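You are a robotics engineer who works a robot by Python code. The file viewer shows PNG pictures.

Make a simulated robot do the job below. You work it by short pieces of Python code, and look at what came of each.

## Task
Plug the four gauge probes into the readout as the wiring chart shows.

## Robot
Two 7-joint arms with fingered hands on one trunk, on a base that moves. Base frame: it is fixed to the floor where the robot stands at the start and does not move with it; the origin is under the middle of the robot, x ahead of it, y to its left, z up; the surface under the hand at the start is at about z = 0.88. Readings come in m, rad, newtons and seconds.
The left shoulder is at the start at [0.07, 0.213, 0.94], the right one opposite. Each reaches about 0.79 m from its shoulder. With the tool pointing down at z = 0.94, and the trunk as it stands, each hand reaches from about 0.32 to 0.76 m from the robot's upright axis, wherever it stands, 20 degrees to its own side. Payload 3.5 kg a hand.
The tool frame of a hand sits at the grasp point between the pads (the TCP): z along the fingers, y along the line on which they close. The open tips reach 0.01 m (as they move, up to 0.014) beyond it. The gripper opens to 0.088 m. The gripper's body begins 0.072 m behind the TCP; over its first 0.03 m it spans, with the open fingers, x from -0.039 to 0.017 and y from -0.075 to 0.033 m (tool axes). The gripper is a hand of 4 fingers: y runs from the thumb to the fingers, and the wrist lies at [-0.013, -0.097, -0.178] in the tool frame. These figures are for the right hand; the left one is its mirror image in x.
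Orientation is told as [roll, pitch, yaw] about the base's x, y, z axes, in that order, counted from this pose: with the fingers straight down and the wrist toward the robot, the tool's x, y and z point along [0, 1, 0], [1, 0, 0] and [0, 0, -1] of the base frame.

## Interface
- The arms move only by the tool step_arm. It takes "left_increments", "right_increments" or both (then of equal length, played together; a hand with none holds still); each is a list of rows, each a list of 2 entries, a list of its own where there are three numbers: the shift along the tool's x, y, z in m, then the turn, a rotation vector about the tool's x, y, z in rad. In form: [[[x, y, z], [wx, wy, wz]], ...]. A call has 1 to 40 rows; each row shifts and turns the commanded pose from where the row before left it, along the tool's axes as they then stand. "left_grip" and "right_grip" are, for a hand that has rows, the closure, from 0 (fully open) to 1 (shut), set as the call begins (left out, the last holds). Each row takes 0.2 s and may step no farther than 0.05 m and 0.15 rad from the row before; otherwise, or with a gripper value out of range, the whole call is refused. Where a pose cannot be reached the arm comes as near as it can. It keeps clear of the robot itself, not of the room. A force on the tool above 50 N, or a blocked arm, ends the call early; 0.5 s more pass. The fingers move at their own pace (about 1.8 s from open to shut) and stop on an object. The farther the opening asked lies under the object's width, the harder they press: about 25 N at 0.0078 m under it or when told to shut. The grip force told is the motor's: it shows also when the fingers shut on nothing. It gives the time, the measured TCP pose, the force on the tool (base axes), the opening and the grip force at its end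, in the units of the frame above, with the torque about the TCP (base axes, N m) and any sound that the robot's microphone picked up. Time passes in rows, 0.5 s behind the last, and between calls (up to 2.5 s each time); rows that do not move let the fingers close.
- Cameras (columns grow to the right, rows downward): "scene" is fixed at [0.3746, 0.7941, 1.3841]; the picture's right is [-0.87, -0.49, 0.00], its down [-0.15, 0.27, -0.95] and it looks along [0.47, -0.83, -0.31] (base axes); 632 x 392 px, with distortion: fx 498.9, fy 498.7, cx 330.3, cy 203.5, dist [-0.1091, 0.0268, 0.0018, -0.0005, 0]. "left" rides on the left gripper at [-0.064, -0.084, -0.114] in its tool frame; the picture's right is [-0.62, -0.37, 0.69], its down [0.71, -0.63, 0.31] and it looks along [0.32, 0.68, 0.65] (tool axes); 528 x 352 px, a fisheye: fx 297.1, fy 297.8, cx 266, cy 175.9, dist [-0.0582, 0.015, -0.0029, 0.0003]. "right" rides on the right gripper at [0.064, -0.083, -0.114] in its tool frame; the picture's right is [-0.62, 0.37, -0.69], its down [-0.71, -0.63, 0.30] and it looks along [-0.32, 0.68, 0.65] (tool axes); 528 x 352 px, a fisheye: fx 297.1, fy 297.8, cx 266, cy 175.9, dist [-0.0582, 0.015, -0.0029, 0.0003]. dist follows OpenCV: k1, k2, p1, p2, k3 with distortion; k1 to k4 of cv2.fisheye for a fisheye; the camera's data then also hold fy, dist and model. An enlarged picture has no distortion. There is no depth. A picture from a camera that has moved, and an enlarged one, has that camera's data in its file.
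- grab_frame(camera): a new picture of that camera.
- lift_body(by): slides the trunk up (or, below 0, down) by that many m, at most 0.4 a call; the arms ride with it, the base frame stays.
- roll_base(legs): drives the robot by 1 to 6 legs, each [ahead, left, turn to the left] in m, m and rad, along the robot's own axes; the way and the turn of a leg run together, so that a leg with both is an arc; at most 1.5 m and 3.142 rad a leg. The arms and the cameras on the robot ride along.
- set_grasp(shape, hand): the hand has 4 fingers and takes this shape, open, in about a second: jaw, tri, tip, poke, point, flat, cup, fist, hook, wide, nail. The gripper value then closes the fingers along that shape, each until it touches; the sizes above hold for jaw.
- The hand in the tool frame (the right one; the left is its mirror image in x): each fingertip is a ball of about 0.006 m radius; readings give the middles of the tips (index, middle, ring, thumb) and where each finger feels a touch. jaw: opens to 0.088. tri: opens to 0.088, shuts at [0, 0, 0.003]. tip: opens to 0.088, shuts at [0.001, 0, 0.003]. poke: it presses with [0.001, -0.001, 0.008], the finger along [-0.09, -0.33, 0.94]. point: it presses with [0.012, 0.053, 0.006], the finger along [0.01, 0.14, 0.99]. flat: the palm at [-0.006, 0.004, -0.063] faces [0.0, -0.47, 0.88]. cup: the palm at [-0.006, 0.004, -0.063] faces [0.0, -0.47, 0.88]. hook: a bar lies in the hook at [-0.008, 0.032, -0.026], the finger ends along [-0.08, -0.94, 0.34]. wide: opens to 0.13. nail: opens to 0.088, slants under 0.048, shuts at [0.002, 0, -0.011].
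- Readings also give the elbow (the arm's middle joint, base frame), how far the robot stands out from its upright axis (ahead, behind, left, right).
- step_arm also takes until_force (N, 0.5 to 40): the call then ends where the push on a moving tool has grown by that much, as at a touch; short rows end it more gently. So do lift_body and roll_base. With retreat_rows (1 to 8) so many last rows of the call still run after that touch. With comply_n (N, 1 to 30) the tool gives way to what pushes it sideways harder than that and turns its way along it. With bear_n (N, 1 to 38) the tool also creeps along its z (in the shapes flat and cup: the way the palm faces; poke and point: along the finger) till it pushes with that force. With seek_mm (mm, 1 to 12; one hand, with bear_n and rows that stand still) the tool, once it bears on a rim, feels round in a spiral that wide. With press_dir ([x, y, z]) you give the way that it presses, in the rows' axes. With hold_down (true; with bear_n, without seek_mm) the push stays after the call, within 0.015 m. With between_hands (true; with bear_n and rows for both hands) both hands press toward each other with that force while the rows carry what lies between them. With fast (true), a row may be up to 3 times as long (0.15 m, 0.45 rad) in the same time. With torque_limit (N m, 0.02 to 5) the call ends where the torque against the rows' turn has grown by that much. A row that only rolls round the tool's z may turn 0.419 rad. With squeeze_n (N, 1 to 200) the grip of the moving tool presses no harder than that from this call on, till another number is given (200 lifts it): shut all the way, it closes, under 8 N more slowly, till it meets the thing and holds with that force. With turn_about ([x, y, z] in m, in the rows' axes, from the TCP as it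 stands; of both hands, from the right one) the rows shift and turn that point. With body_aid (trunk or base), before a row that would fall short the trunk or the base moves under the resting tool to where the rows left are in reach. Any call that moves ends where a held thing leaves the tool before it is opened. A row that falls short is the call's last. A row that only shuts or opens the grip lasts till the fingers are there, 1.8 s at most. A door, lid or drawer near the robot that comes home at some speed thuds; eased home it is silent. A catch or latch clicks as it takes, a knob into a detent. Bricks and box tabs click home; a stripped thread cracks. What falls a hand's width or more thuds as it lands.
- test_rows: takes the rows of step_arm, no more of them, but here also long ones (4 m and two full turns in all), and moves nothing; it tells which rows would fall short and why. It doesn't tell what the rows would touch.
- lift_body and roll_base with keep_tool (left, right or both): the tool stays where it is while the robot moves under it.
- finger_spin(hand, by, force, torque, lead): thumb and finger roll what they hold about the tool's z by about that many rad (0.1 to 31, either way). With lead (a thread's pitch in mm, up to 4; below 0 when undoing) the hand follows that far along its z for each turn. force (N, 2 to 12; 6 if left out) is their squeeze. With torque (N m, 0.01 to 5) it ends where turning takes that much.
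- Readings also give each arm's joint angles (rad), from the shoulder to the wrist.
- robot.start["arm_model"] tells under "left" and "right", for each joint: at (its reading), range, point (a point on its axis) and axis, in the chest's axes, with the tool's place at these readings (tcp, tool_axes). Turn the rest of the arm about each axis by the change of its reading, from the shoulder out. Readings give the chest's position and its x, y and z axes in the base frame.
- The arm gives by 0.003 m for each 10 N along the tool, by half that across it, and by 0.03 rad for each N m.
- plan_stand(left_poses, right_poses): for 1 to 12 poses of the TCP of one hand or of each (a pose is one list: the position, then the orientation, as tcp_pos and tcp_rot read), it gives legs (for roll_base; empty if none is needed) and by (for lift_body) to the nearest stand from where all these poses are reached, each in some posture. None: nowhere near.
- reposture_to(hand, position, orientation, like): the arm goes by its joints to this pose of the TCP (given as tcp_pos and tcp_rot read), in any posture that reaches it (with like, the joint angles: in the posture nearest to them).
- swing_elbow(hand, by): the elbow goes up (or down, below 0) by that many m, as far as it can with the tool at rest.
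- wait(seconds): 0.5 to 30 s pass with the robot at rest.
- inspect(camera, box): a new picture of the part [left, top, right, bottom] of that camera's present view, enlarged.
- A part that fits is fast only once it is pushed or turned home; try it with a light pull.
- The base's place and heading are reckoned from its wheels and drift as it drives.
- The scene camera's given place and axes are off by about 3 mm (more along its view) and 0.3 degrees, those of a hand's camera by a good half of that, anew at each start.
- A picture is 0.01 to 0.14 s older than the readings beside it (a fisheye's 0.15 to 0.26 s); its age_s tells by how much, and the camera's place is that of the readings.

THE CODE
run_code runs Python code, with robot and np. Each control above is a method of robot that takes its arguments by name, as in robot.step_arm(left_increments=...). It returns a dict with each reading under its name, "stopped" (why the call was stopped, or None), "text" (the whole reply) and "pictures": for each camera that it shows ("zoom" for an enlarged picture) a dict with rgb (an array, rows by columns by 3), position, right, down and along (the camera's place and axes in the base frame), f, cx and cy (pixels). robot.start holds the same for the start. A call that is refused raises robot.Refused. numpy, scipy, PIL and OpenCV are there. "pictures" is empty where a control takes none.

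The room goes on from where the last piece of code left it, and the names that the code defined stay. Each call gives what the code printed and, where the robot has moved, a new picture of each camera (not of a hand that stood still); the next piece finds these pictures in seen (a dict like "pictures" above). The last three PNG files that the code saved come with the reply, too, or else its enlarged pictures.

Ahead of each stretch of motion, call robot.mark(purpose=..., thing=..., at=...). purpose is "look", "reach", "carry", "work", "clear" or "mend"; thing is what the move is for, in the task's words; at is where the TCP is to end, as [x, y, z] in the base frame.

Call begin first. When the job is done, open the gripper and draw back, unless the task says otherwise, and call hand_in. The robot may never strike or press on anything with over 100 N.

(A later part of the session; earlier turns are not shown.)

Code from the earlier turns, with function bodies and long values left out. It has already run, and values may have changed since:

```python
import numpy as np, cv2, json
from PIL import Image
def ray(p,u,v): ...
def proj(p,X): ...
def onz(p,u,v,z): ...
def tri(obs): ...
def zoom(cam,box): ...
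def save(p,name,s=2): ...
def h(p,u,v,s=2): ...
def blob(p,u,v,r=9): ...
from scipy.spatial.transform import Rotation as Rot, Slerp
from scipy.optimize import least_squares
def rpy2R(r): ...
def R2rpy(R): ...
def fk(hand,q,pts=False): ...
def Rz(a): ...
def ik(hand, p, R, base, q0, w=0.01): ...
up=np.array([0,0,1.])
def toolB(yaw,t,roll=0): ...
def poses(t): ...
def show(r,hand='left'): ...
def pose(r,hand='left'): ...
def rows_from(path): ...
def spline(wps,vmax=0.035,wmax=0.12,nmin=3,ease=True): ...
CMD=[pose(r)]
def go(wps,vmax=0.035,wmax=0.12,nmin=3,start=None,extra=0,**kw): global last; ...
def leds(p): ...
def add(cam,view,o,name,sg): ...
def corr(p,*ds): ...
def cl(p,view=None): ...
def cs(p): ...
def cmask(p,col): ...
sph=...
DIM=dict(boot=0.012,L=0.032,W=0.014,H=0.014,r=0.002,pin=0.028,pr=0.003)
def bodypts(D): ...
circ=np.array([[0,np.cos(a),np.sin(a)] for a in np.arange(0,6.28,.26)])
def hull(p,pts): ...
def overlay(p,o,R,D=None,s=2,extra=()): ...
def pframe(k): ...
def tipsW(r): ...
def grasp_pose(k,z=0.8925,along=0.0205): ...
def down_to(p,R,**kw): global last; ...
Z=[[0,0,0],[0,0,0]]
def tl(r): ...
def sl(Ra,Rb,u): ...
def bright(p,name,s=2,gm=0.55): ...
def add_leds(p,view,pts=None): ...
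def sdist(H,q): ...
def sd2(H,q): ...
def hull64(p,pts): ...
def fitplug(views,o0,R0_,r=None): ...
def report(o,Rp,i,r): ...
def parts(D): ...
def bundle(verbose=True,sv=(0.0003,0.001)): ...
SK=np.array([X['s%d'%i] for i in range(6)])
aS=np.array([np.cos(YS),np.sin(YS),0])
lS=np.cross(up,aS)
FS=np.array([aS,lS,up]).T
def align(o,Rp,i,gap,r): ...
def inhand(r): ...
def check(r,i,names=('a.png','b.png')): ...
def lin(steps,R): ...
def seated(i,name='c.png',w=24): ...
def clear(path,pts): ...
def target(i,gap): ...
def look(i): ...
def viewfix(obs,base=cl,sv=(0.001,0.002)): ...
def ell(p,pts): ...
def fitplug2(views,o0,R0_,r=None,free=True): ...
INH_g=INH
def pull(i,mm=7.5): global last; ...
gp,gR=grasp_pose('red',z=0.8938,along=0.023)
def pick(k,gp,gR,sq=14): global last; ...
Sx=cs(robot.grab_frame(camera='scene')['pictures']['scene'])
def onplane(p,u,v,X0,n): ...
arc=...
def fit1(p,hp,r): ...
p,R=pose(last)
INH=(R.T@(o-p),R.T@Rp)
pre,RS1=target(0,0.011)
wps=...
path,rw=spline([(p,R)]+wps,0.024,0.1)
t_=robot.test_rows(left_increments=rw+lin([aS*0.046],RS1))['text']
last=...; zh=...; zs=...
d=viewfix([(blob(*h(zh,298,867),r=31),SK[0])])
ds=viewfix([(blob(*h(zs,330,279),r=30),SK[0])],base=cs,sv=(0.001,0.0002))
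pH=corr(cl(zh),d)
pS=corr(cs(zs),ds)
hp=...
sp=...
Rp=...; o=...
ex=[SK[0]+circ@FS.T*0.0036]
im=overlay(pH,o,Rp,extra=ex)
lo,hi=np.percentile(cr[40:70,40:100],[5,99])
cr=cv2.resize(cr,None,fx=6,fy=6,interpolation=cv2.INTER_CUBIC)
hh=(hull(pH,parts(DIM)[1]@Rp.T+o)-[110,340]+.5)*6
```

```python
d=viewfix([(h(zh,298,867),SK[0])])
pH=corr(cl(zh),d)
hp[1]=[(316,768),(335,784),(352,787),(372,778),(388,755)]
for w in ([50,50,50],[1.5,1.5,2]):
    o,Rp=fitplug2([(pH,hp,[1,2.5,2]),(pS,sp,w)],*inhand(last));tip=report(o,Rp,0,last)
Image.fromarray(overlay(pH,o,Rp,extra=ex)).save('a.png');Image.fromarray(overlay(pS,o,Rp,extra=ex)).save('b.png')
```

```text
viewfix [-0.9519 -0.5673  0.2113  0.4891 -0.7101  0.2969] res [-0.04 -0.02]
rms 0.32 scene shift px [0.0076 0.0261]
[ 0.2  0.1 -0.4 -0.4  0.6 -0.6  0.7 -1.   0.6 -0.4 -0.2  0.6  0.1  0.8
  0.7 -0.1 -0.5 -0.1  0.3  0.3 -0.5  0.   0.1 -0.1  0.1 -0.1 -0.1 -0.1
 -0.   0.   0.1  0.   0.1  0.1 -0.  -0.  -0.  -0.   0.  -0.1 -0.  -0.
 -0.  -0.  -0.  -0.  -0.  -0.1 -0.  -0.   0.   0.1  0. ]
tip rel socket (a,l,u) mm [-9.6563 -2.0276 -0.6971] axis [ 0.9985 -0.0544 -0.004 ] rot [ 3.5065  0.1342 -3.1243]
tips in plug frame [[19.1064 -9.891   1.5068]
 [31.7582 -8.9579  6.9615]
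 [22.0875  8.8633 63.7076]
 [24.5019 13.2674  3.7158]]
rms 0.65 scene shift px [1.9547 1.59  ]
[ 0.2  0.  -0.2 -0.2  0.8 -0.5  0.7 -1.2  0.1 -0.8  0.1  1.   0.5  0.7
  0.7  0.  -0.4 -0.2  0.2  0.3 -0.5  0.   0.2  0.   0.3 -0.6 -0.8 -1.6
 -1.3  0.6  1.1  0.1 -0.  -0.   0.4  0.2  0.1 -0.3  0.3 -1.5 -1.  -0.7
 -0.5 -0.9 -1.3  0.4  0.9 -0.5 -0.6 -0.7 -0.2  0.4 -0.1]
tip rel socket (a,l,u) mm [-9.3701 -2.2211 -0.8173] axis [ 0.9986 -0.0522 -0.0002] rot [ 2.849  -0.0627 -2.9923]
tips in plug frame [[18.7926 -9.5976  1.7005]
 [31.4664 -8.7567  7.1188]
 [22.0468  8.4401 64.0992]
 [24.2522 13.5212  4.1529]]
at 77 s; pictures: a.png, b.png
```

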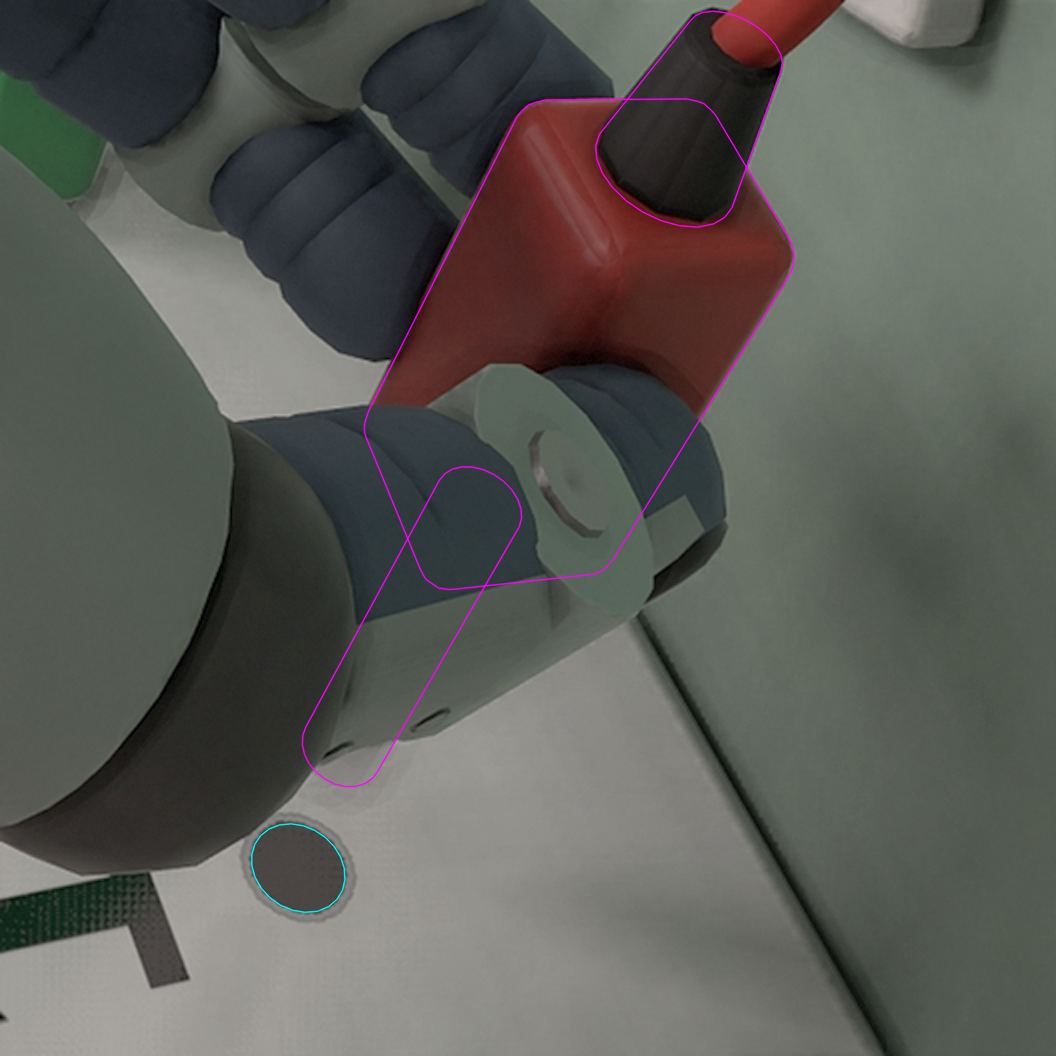

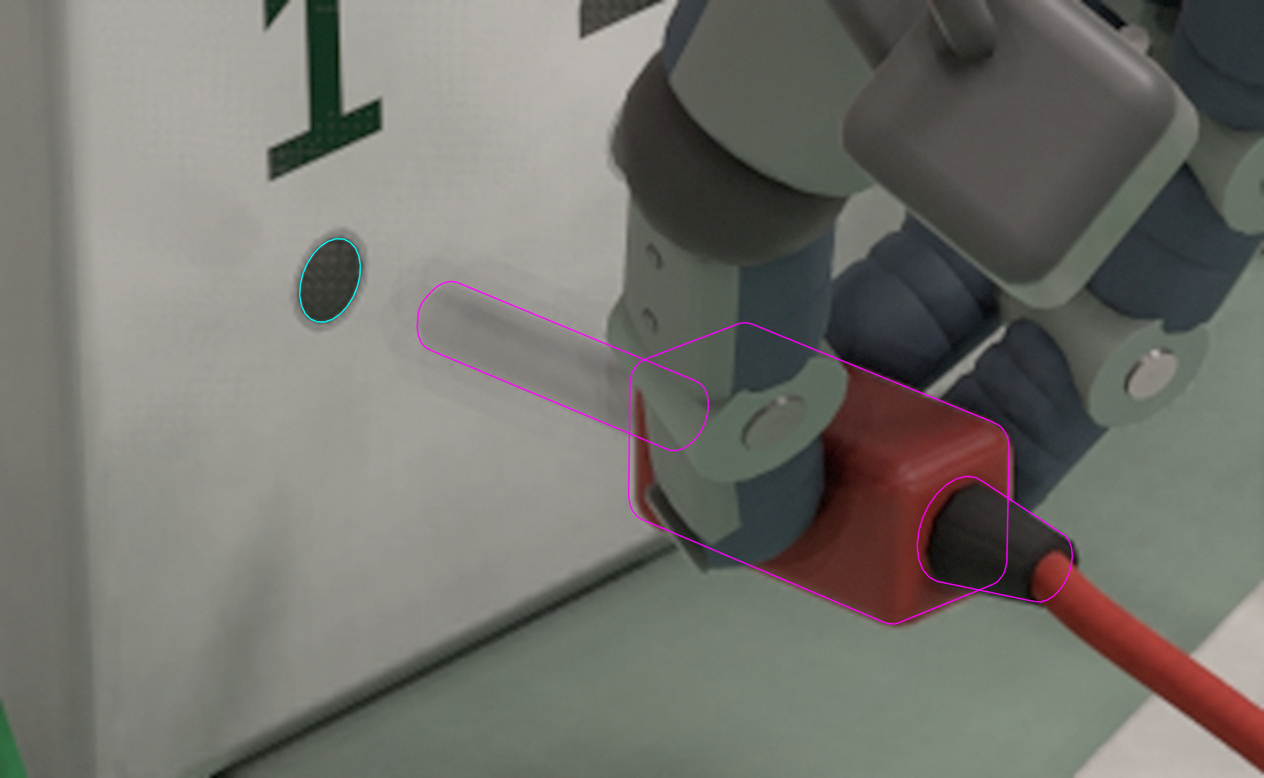

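```python
def enter(o,Rp,i,thing):
    global last,INH
    p,R=pose(last);INH=(R.T@(o-p),R.T@Rp)
    tp,tR=align(o,Rp,i,0.0035,last);print((tp-p)@FS*1000)
    robot.mark(purpose='work',thing=thing,at=[float(x) for x in tp+aS*0.035])
    CMD[0]=(p,R);r=go([(tp,tR)],vmax=0.003,wmax=0.03)
    o2,R2=inhand(r);e=(o2+R2[:,0]*0.072-SK[i])@FS;print('tip',e*1000,R2[:,0]@FS)
    if abs(e[1])>0.003 or abs(e[2])>0.003 or abs(r['left_fingertips'][3][0])>0.003: print('check first');return
    c=-(lS*e[1]+up*e[2])*0.8
    st=[aS*0.0008+c*.6,aS*0.001+c*.4,aS*0.0014,aS*0.0018,aS*0.002]+[aS*0.003]*4
    r=robot.step_arm(left_increments=lin(st,pose(r)[1]),until_force=7);last=r;show(r);tl(r)
    print('F',np.array(r['left_force'])@FS)
    check(r,i)
enter(o,Rp,0,'plug of probe B (red) into channel 1')
```

```text
[ 5.7156 -0.2906  0.8075]
t 78.1 stopped None pos [0.8965, -0.0045, 0.9302] rot [0.377, 0.006, -1.72] F [-0.1, 0.5, -0.6] M [-0.03, 0.0, 0.0] w 0.0123 gf 13.9
  tips [[-0.0068, 0.0113, 0.0029], [0.007, 0.0109, 0.0026], [0.0201, -0.004, -0.0543], [-0.0001, -0.0116, 0.0019]] q [2.267, 0.513, -0.401, 1.337, -0.723, -0.363, -1.309] elbow [0.6371, 0.1689, 1.2662]
  rows 4 off cmd [-2.8797  1.5725  1.1925] [0.0001 0.0073 0.0078]
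tip [-6.6443  1.4217  0.8483] [ 0.9999  0.0078 -0.0072]
t 80.4 stopped None pos [0.9149, -0.0105, 0.929] rot [0.376, 0.004, -1.724] F [-3.3, 0.8, 0.0] M [-0.01, -0.01, 0.02] w 0.0123 gf 14.2
  tips [[-0.0068, 0.0113, 0.0029], [0.007, 0.0109, 0.0026], [0.0201, -0.004, -0.0543], [-0.0003, -0.0107, 0.0017]] q [2.196, 0.543, -0.347, 1.199, -0.723, -0.426, -1.269] elbow [0.6451, 0.168, 1.2507]
['left_touch: [[-0.0068, 0.0082, 0.0027], [0.0072, 0.0085, 0.003], -, [-0.0012, -0.0074, 0.0022]]']
F [-3.3885  0.2186  0.    ]
tip rel socket (a,l,u) mm [12.5028 -1.5195 -0.3948] axis [ 1.      0.0038 -0.0082] rot [2.669  0.4721 0.2068]
tips in plug frame [[18.7926 -9.5976  1.7005]
 [31.4664 -8.7567  7.1188]
 [22.0468  8.4401 64.0992]
 [24.0066 12.6226  4.3019]]
at 80 s; pictures: scene, left, a.png, b.png
```

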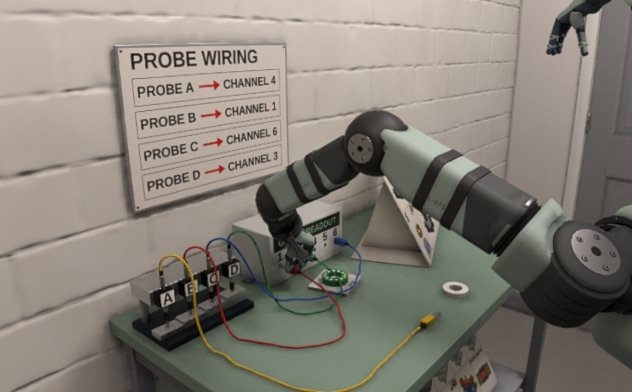

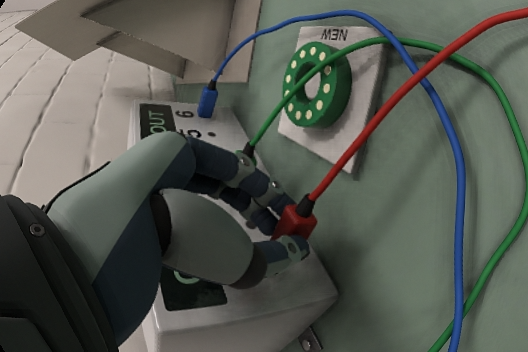

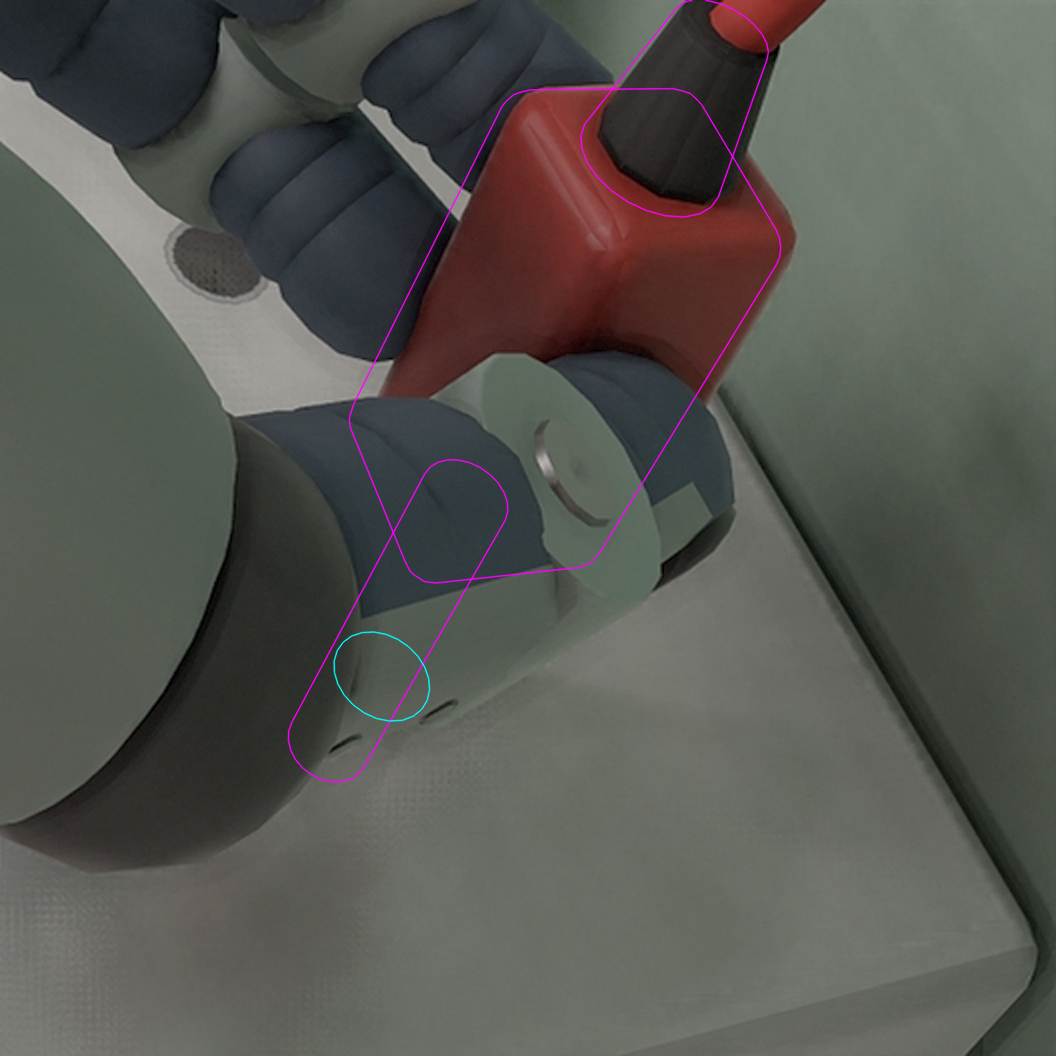

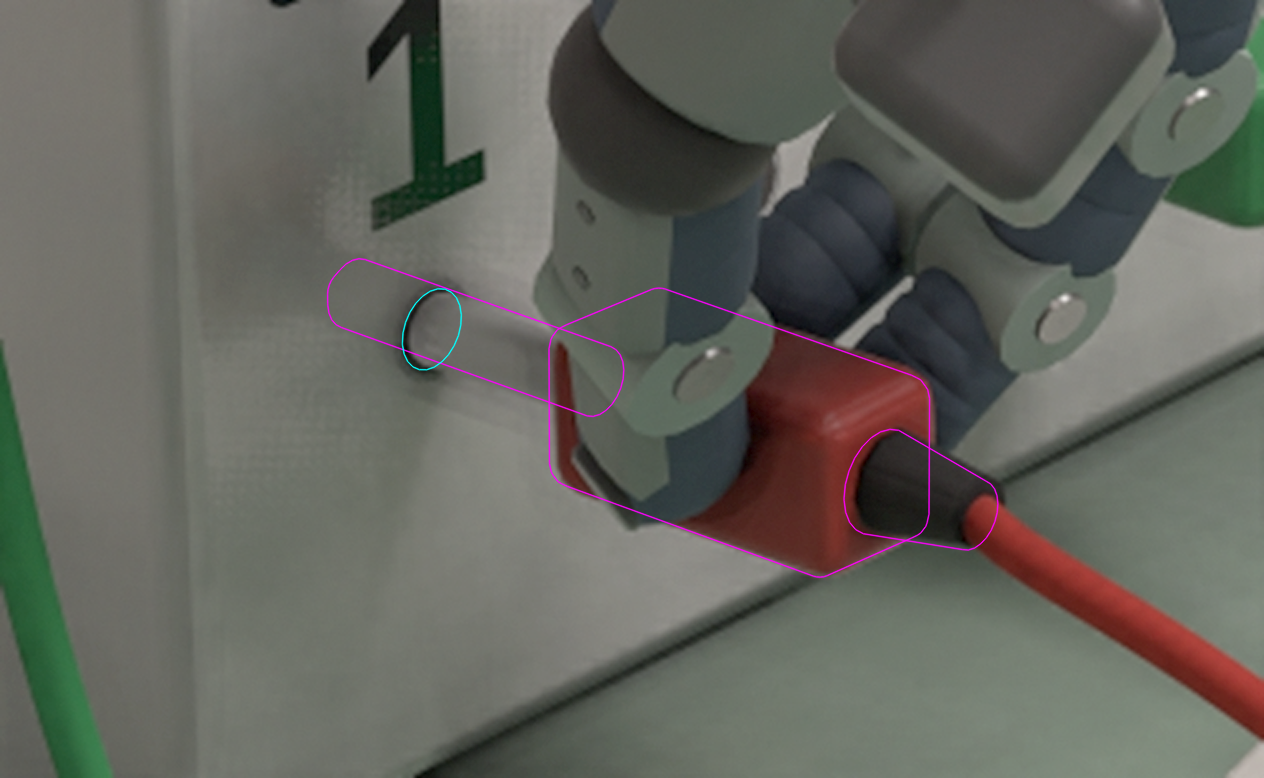

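```python
def home(i,dl=0.0,du=0.0,total=0.023):
    global last
    p,R=pose(last);n=(total-0.007)/7
    st=[aS*n+lS*dl/3+up*du/3]*3+[aS*n]*4+[aS*0.0014]*5
    r=robot.step_arm(left_increments=lin(st,R)+[Z]*2,until_force=14,left_grip=1.0,squeeze_n=20);last=r;show(r);tl(r)
    F=np.array(r['left_force'])@FS;print('F',F,(pose(r)[0]-p)@FS)
    seated(i,'b.png')
    if 'snap' in r['text'] and not r['stopped'] and F[0]<-5: pull(i,float(np.clip((-np.array(r['left_mean force'])@aS+3.5)/1.85,4,8.5)))
home(0,dl=0.0008,du=0.0003)
```

```text
t 83.4 stopped None pos [0.9339, -0.0134, 0.9294] rot [0.373, 0.006, -1.727] F [-13.3, 3.1, -1.5] M [-0.01, -0.03, -0.08] w 0.0113 gf 19.8
  tips [[-0.0085, 0.0114, 0.0031], [0.0072, 0.0105, 0.0026], [0.0201, -0.004, -0.0543], [-0.0017, -0.0115, 0.0025]] q [2.103, 0.585, -0.272, 1.023, -0.73, -0.518, -1.22] elbow [0.6568, 0.1744, 1.227]
['left_mean force: [-12.09, 1.94, -0.8]', 'left_touch: [[-0.0081, 0.007, 0.0033], [0.008, 0.0071, 0.0024], [0.0301, 0.0138, -0.0287], [-0.0014, -0.0083, 0.0018]]', 'right_mean force: [0.08, -0.04, -0.02]']
F [-13.6354   0.7585  -1.5   ] [0.0192 0.0004 0.0004]
at 83 s; pictures: scene, left, b.png
```

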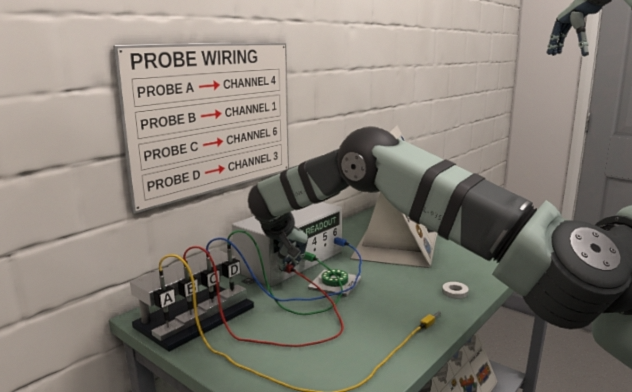

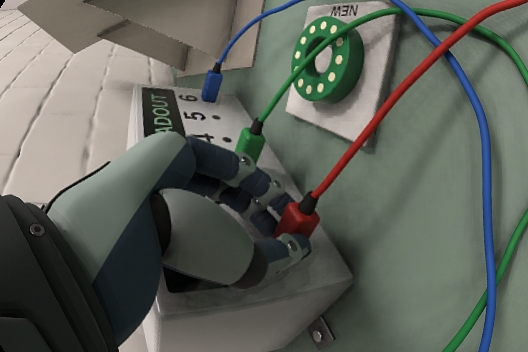

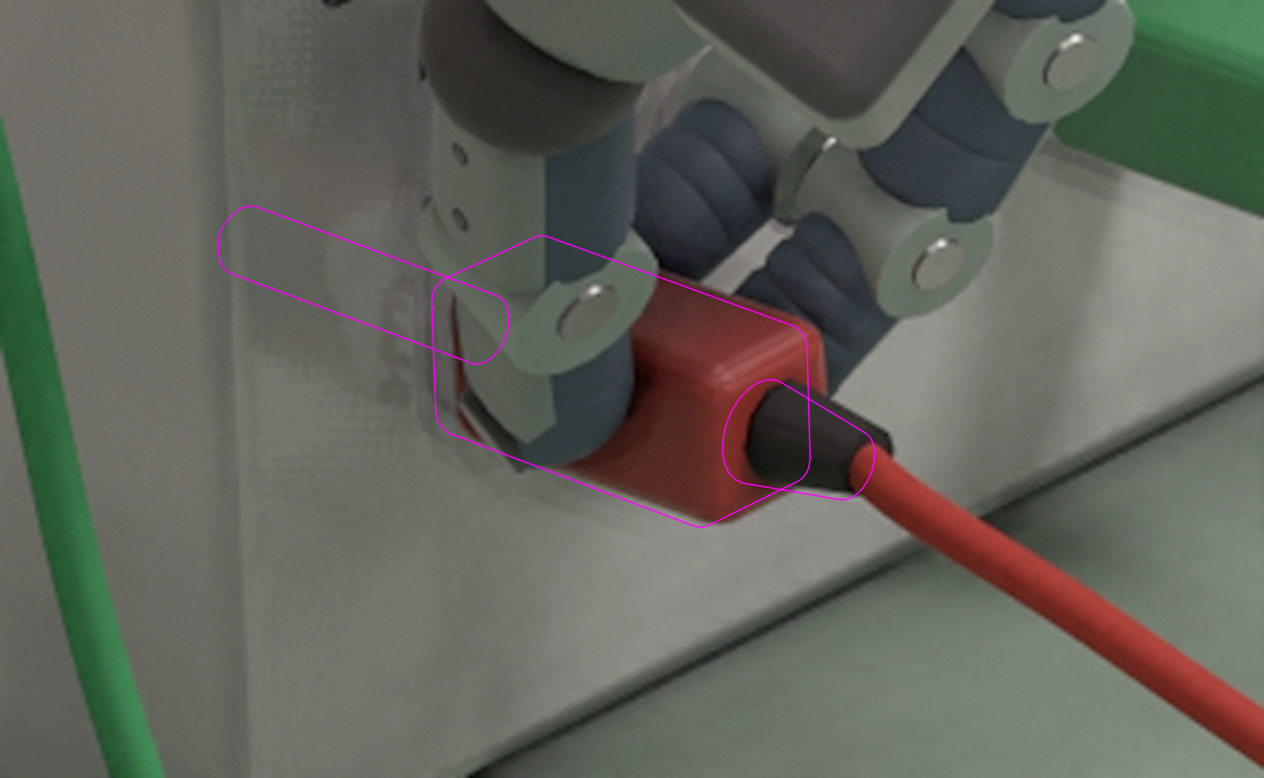

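```python
p,R=pose(last)
robot.mark(purpose='work',thing='plug of probe B (red) into channel 1',at=[float(x) for x in p+aS*0.003])
path=[(p,R)]+[(p+aS*s,R@Rot.from_rotvec([0,t,0]).as_matrix()) for s,t in [(0,0.04),(0.0003,0.08),(0.0008,0.12),(0.0016,0.13),(0.0024,0.13)]]
r=robot.step_arm(left_increments=rows_from(path)+[Z]*2,until_force=8);last=r;show(r);tl(r)
F=np.array(r['left_force'])@FS;print('F',F,(pose(r)[0]-p)@FS)
seated(0,'b.png');
```

```text
t 85.0 stopped None pos [0.9349, -0.0125, 0.9294] rot [0.504, 0.002, -1.725] F [-11.9, 2.8, -0.2] M [0.03, 0.1, 0.01] w 0.0111 gf 20.1
  tips [[-0.0085, 0.0114, 0.0031], [0.0072, 0.0105, 0.0026], [0.0201, -0.004, -0.0543], [-0.0006, -0.0107, 0.0018]] q [2.164, 0.538, -0.356, 1.185, -0.721, -0.305, -1.342] elbow [0.6491, 0.1657, 1.245]
['left_mean force: [-11.32, 2.31, 0.18]', 'left_touch: [[-0.0081, 0.0071, 0.0029], [0.0081, 0.0074, 0.0034], -, [-0.0017, -0.0074, 0.0024]]', 'right_mean force: [0.24, -0.24, 0.07]', 'heard: snap']
F [-12.2047   0.7046  -0.2   ] [0.0008 0.0011 0.    ]
at 85 s; pictures: scene, left, b.png
```

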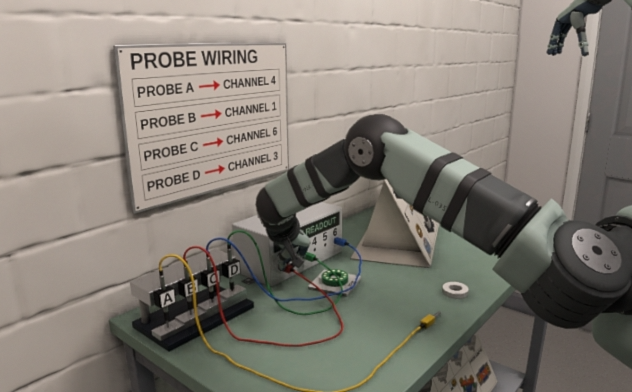

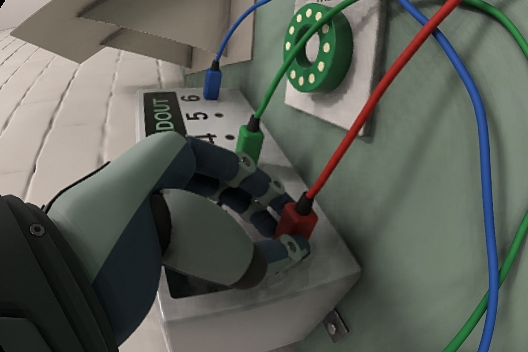

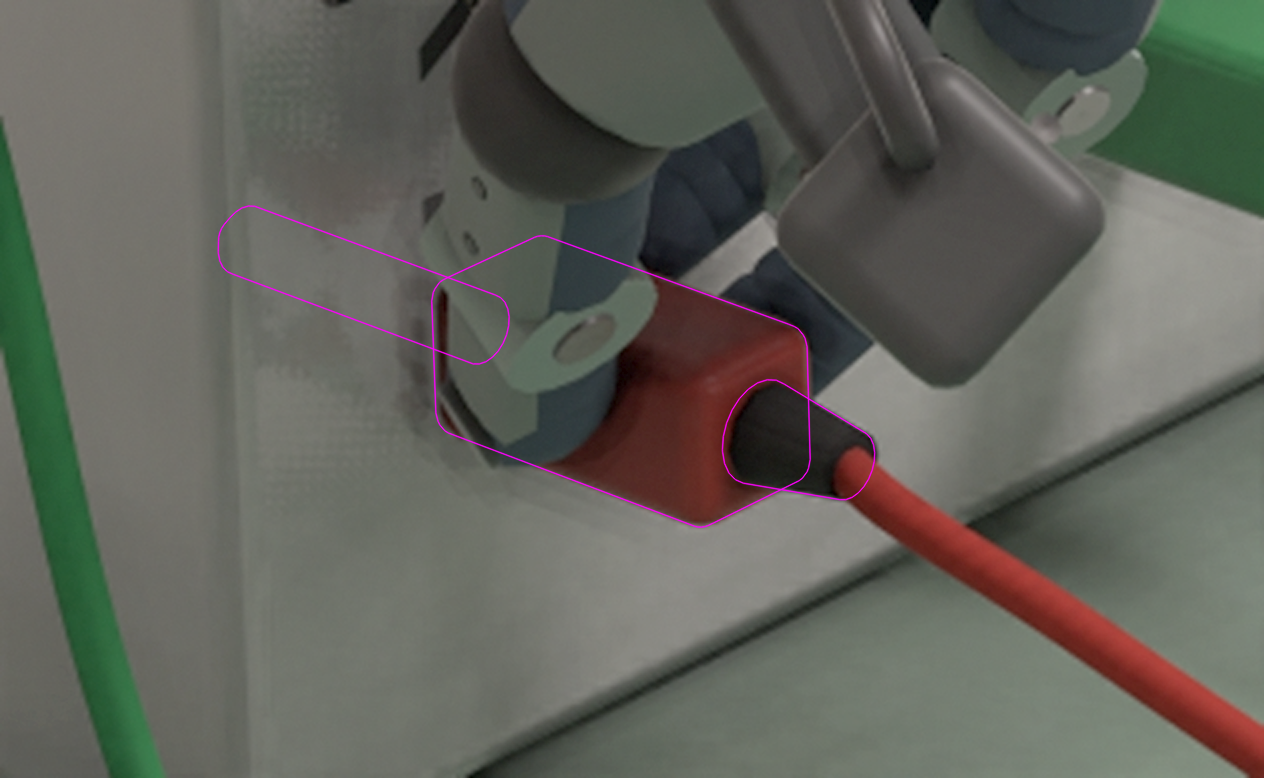

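```python
pull(0,8.0)
```

```text
t 86.3 stopped None pos [0.9333, -0.0125, 0.9289] rot [0.513, 0.0, -1.721] F [-0.3, -1.5, -1.4] M [-0.03, 0.03, 0.0] w 0.0106 gf 20.0
  tips [[-0.0085, 0.0114, 0.0031], [0.0072, 0.0105, 0.0026], [0.0201, -0.004, -0.0543], [0.0004, -0.0104, 0.0022]] q [2.19, 0.527, -0.377, 1.234, -0.719, -0.276, -1.36] elbow [0.647, 0.1662, 1.2532]
['left_mean force: [-0.18, -1.36, -1.46]', 'left_touch: [[-0.0081, 0.0072, 0.0035], [0.0076, 0.0077, 0.0042], -, [-0.0002, -0.0078, 0.0021]]', 'right_mean force: [-0.03, 0.08, 0.32]']
F [ 0.0574 -1.3707 -1.46  ] [-0.0016 -0.0003 -0.0005]
at 86 s; pictures: scene, a.png
```

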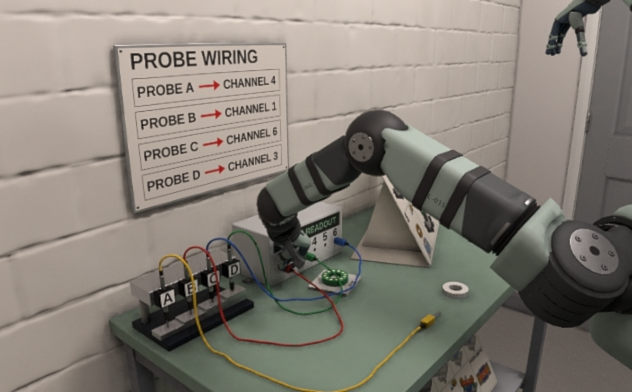

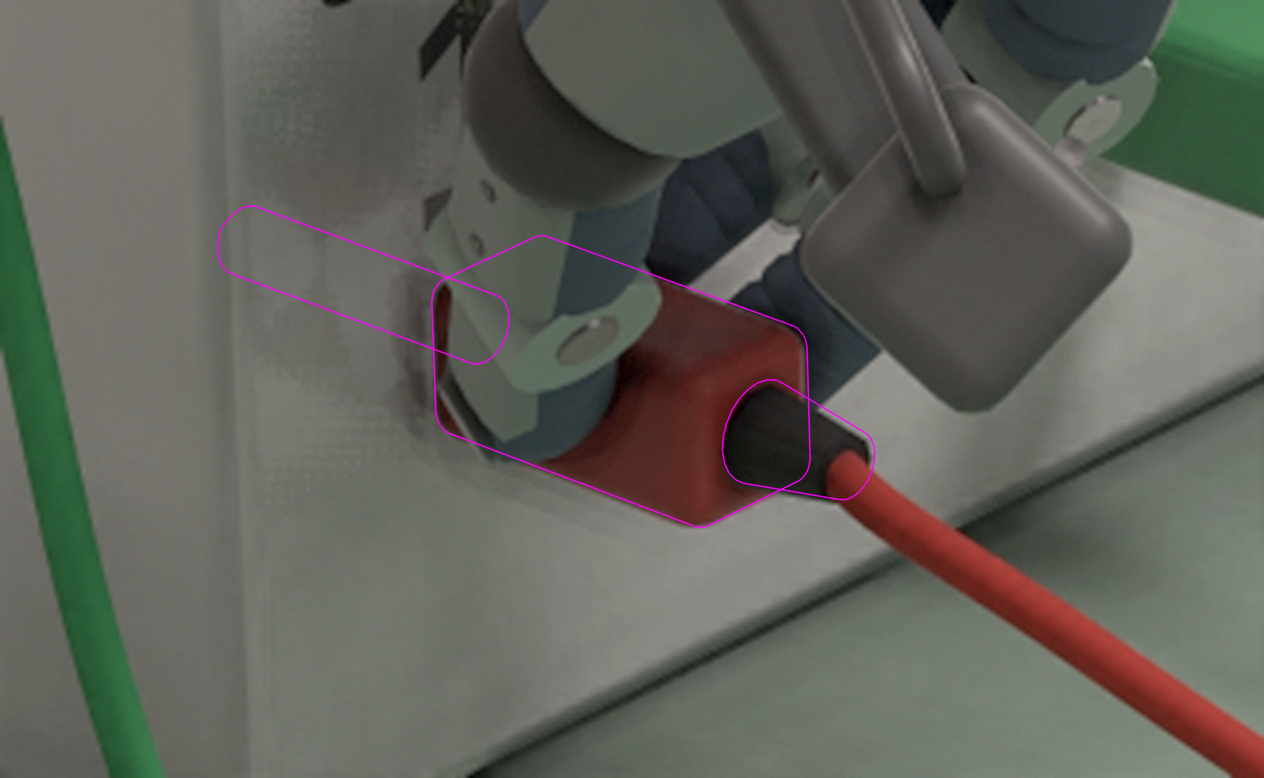

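```python
p,R=pose(last)
r=robot.step_arm(left_increments=lin([-aS*0.0012]*2,R)+[Z]*2);last=r;show(r);tl(r)
print('F',np.array(r['left_mean force'])@FS,(pose(r)[0]-p)@FS);seated(0,'a.png')
zs=zoom('scene',[365,282,450,348]);Image.fromarray(overlay(cs(zs),*pframe('yellow'))).save('b.png')
p,R=pose(r)
gp,gR=grasp_pose('yellow',z=0.8932,along=0.0205);print(gp)
wps=[(p-aS*0.014+up*0.03,R),(np.array([0.85,-0.005,1.0]),sl(R,gR,0.15)),(np.array([0.68,0.0,0.985]),sl(R,gR,0.8)),(gp+[0,0,0.05],gR),(gp+[0,0,0.025],gR)]
path,rw=spline([(p,R)]+wps,0.03,0.11);print(len(rw),robot.test_rows(left_increments=rw+lin([-up*0.025],gR))['text'],clear(path,arc))
```

```text
t 87.2 stopped None pos [0.9321, -0.0126, 0.9285] rot [0.515, 0.001, -1.72] F [4.5, -1.5, -2.5] M [-0.04, 0.01, 0.08] w 0.0108 gf 19.9
  tips [[-0.0083, 0.0095, 0.004], [0.0072, 0.0105, 0.0026], [0.0201, -0.004, -0.0543], [0.001, -0.0114, 0.0016]] q [2.199, 0.522, -0.382, 1.253, -0.716, -0.264, -1.363] elbow [0.643, 0.1643, 1.2548]
['left_mean force: [4.41, -0.89, -1.58]', 'left_touch: [[-0.0067, 0.0074, 0.0018], [0.008, 0.008, 0.0037], -, [0.0014, -0.0082, 0.0019]]', 'right_mean force: [-0.13, -0.06, 0.24]']
F [ 4.4974 -0.1157 -1.58  ] [-0.0012 -0.0003 -0.0004]
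[ 0.615  -0.0021  0.8932]
20 every row is in reach
left fingertips at the last pose, as now bent (base frame): [[0.604, 0.008, 0.89], [0.6, -0.006, 0.896], [0.617, 0.0, 0.954], [0.623, -0.004, 0.894]] (np.float64(0.0155), 0, 13)
at 87 s; pictures: scene, a.png, b.png
```

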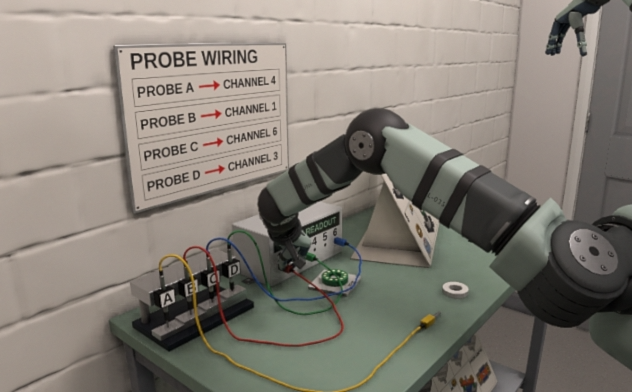

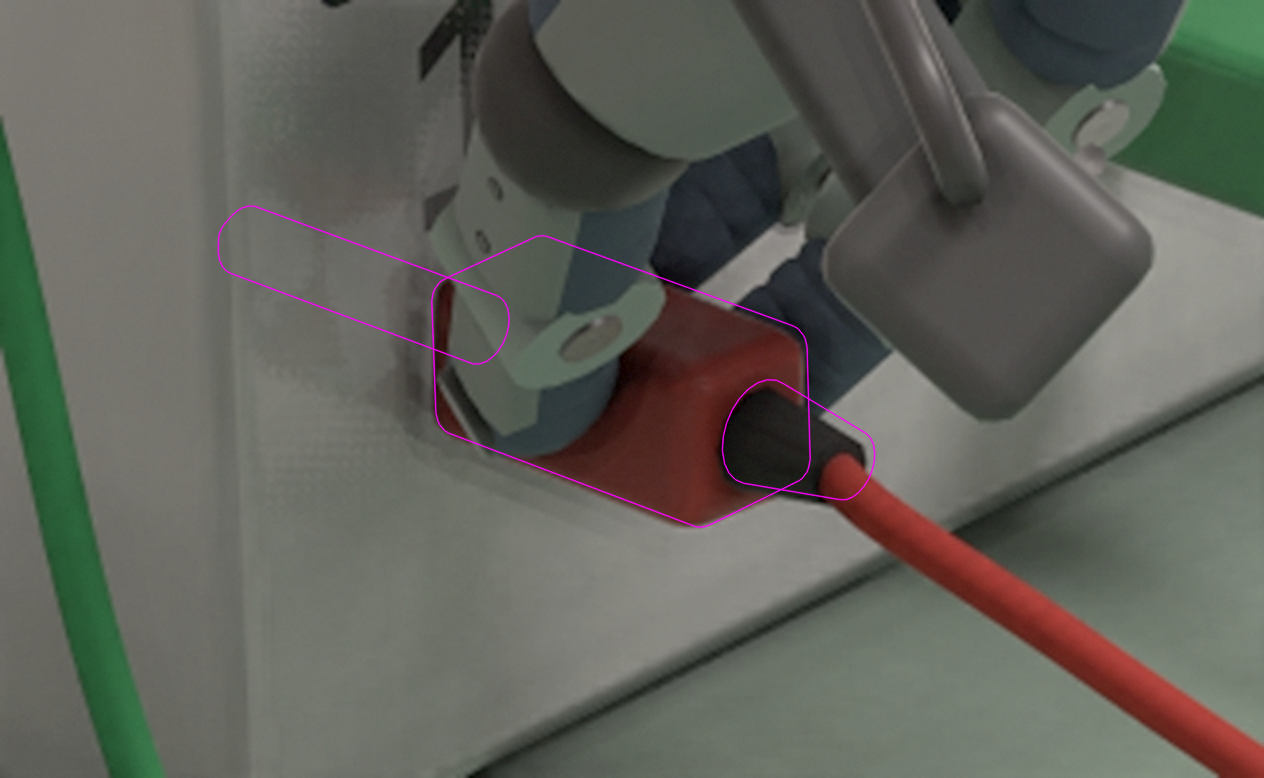

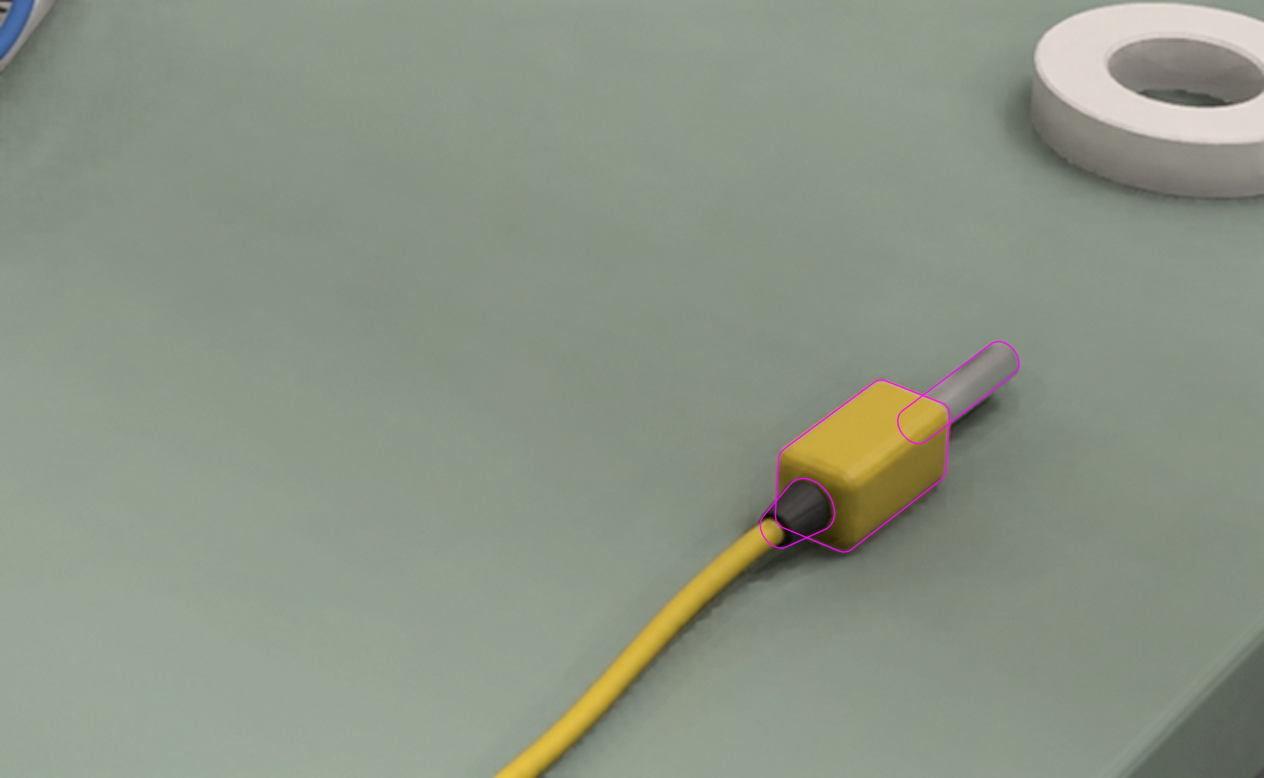

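```python
p,R=pose(last)
robot.mark(purpose='clear',thing='plug of probe B (red)',at=[float(x) for x in p-aS*0.03+up*0.05])
r=robot.step_arm(left_increments=lin([aS*0.0015],R)+[Z]*2,left_grip=0.64);last=r;show(r);tl(r)
p,R=pose(r);CMD[0]=(p,R);wps[0]=(p-aS*0.014+up*0.03,R)
if 'left_touch' not in r['text']:
    robot.mark(purpose='reach',thing='plug of probe A (yellow)',at=[float(x) for x in gp])
    r=go(wps,0.03,0.11,extra=1,left_grip=0.64);tl(r)
    zz=zoom('left',[230,140,380,290]);Image.fromarray(overlay(cl(zz),*pframe('yellow'),extra=[t+sph*0.006 for t in tipsW(r)])).save('a.png')
    seated(0,'c.png',40)
    zs=zoom('scene',[395,275,465,335]);Image.fromarray(overlay(cs(zs),*pframe('yellow'),extra=[t+sph*0.006 for t in tipsW(r)])).save('b.png')
```

```text
t 88.3 stopped None pos [0.931, -0.013, 0.9282] rot [0.513, 0.002, -1.723] F [0.4, 0.2, -0.9] M [0.0, 0.0, -0.02] w 0.0251 gf 0.1
  tips [[-0.0075, 0.0188, 0.003], [0.0073, 0.019, 0.0025], [0.0218, -0.0046, -0.0536], [0.0008, -0.0193, 0.0023]] q [2.196, 0.522, -0.38, 1.248, -0.719, -0.267, -1.363] elbow [0.6467, 0.165, 1.253]
['left_mean force: [0.3, 0.2, -0.24]', 'right_mean force: [0.01, -0.09, 0.26]']
t 92.8 stopped None pos [0.6161, -0.0048, 0.9211] rot [0.384, -0.003, 2.921] F [-0.7, 0.4, -0.6] M [-0.01, -0.05, 0.01] w 0.0328 gf 0.0
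  tips [[-0.0082, 0.0213, 0.0029], [0.0067, 0.0219, 0.0032], [0.0208, -0.0059, -0.0468], [0.0009, -0.023, 0.002]] q [2.309, 0.106, -0.531, 1.843, -1.171, -0.908, -2.464] elbow [0.58, 0.0758, 1.3081]
  rows 21 off cmd [ 1.063  -2.7054  2.9   ] [ 0.0006  0.0029 -0.0006]
[]
at 93 s; pictures: scene, left, a.png, c.png, b.png
```

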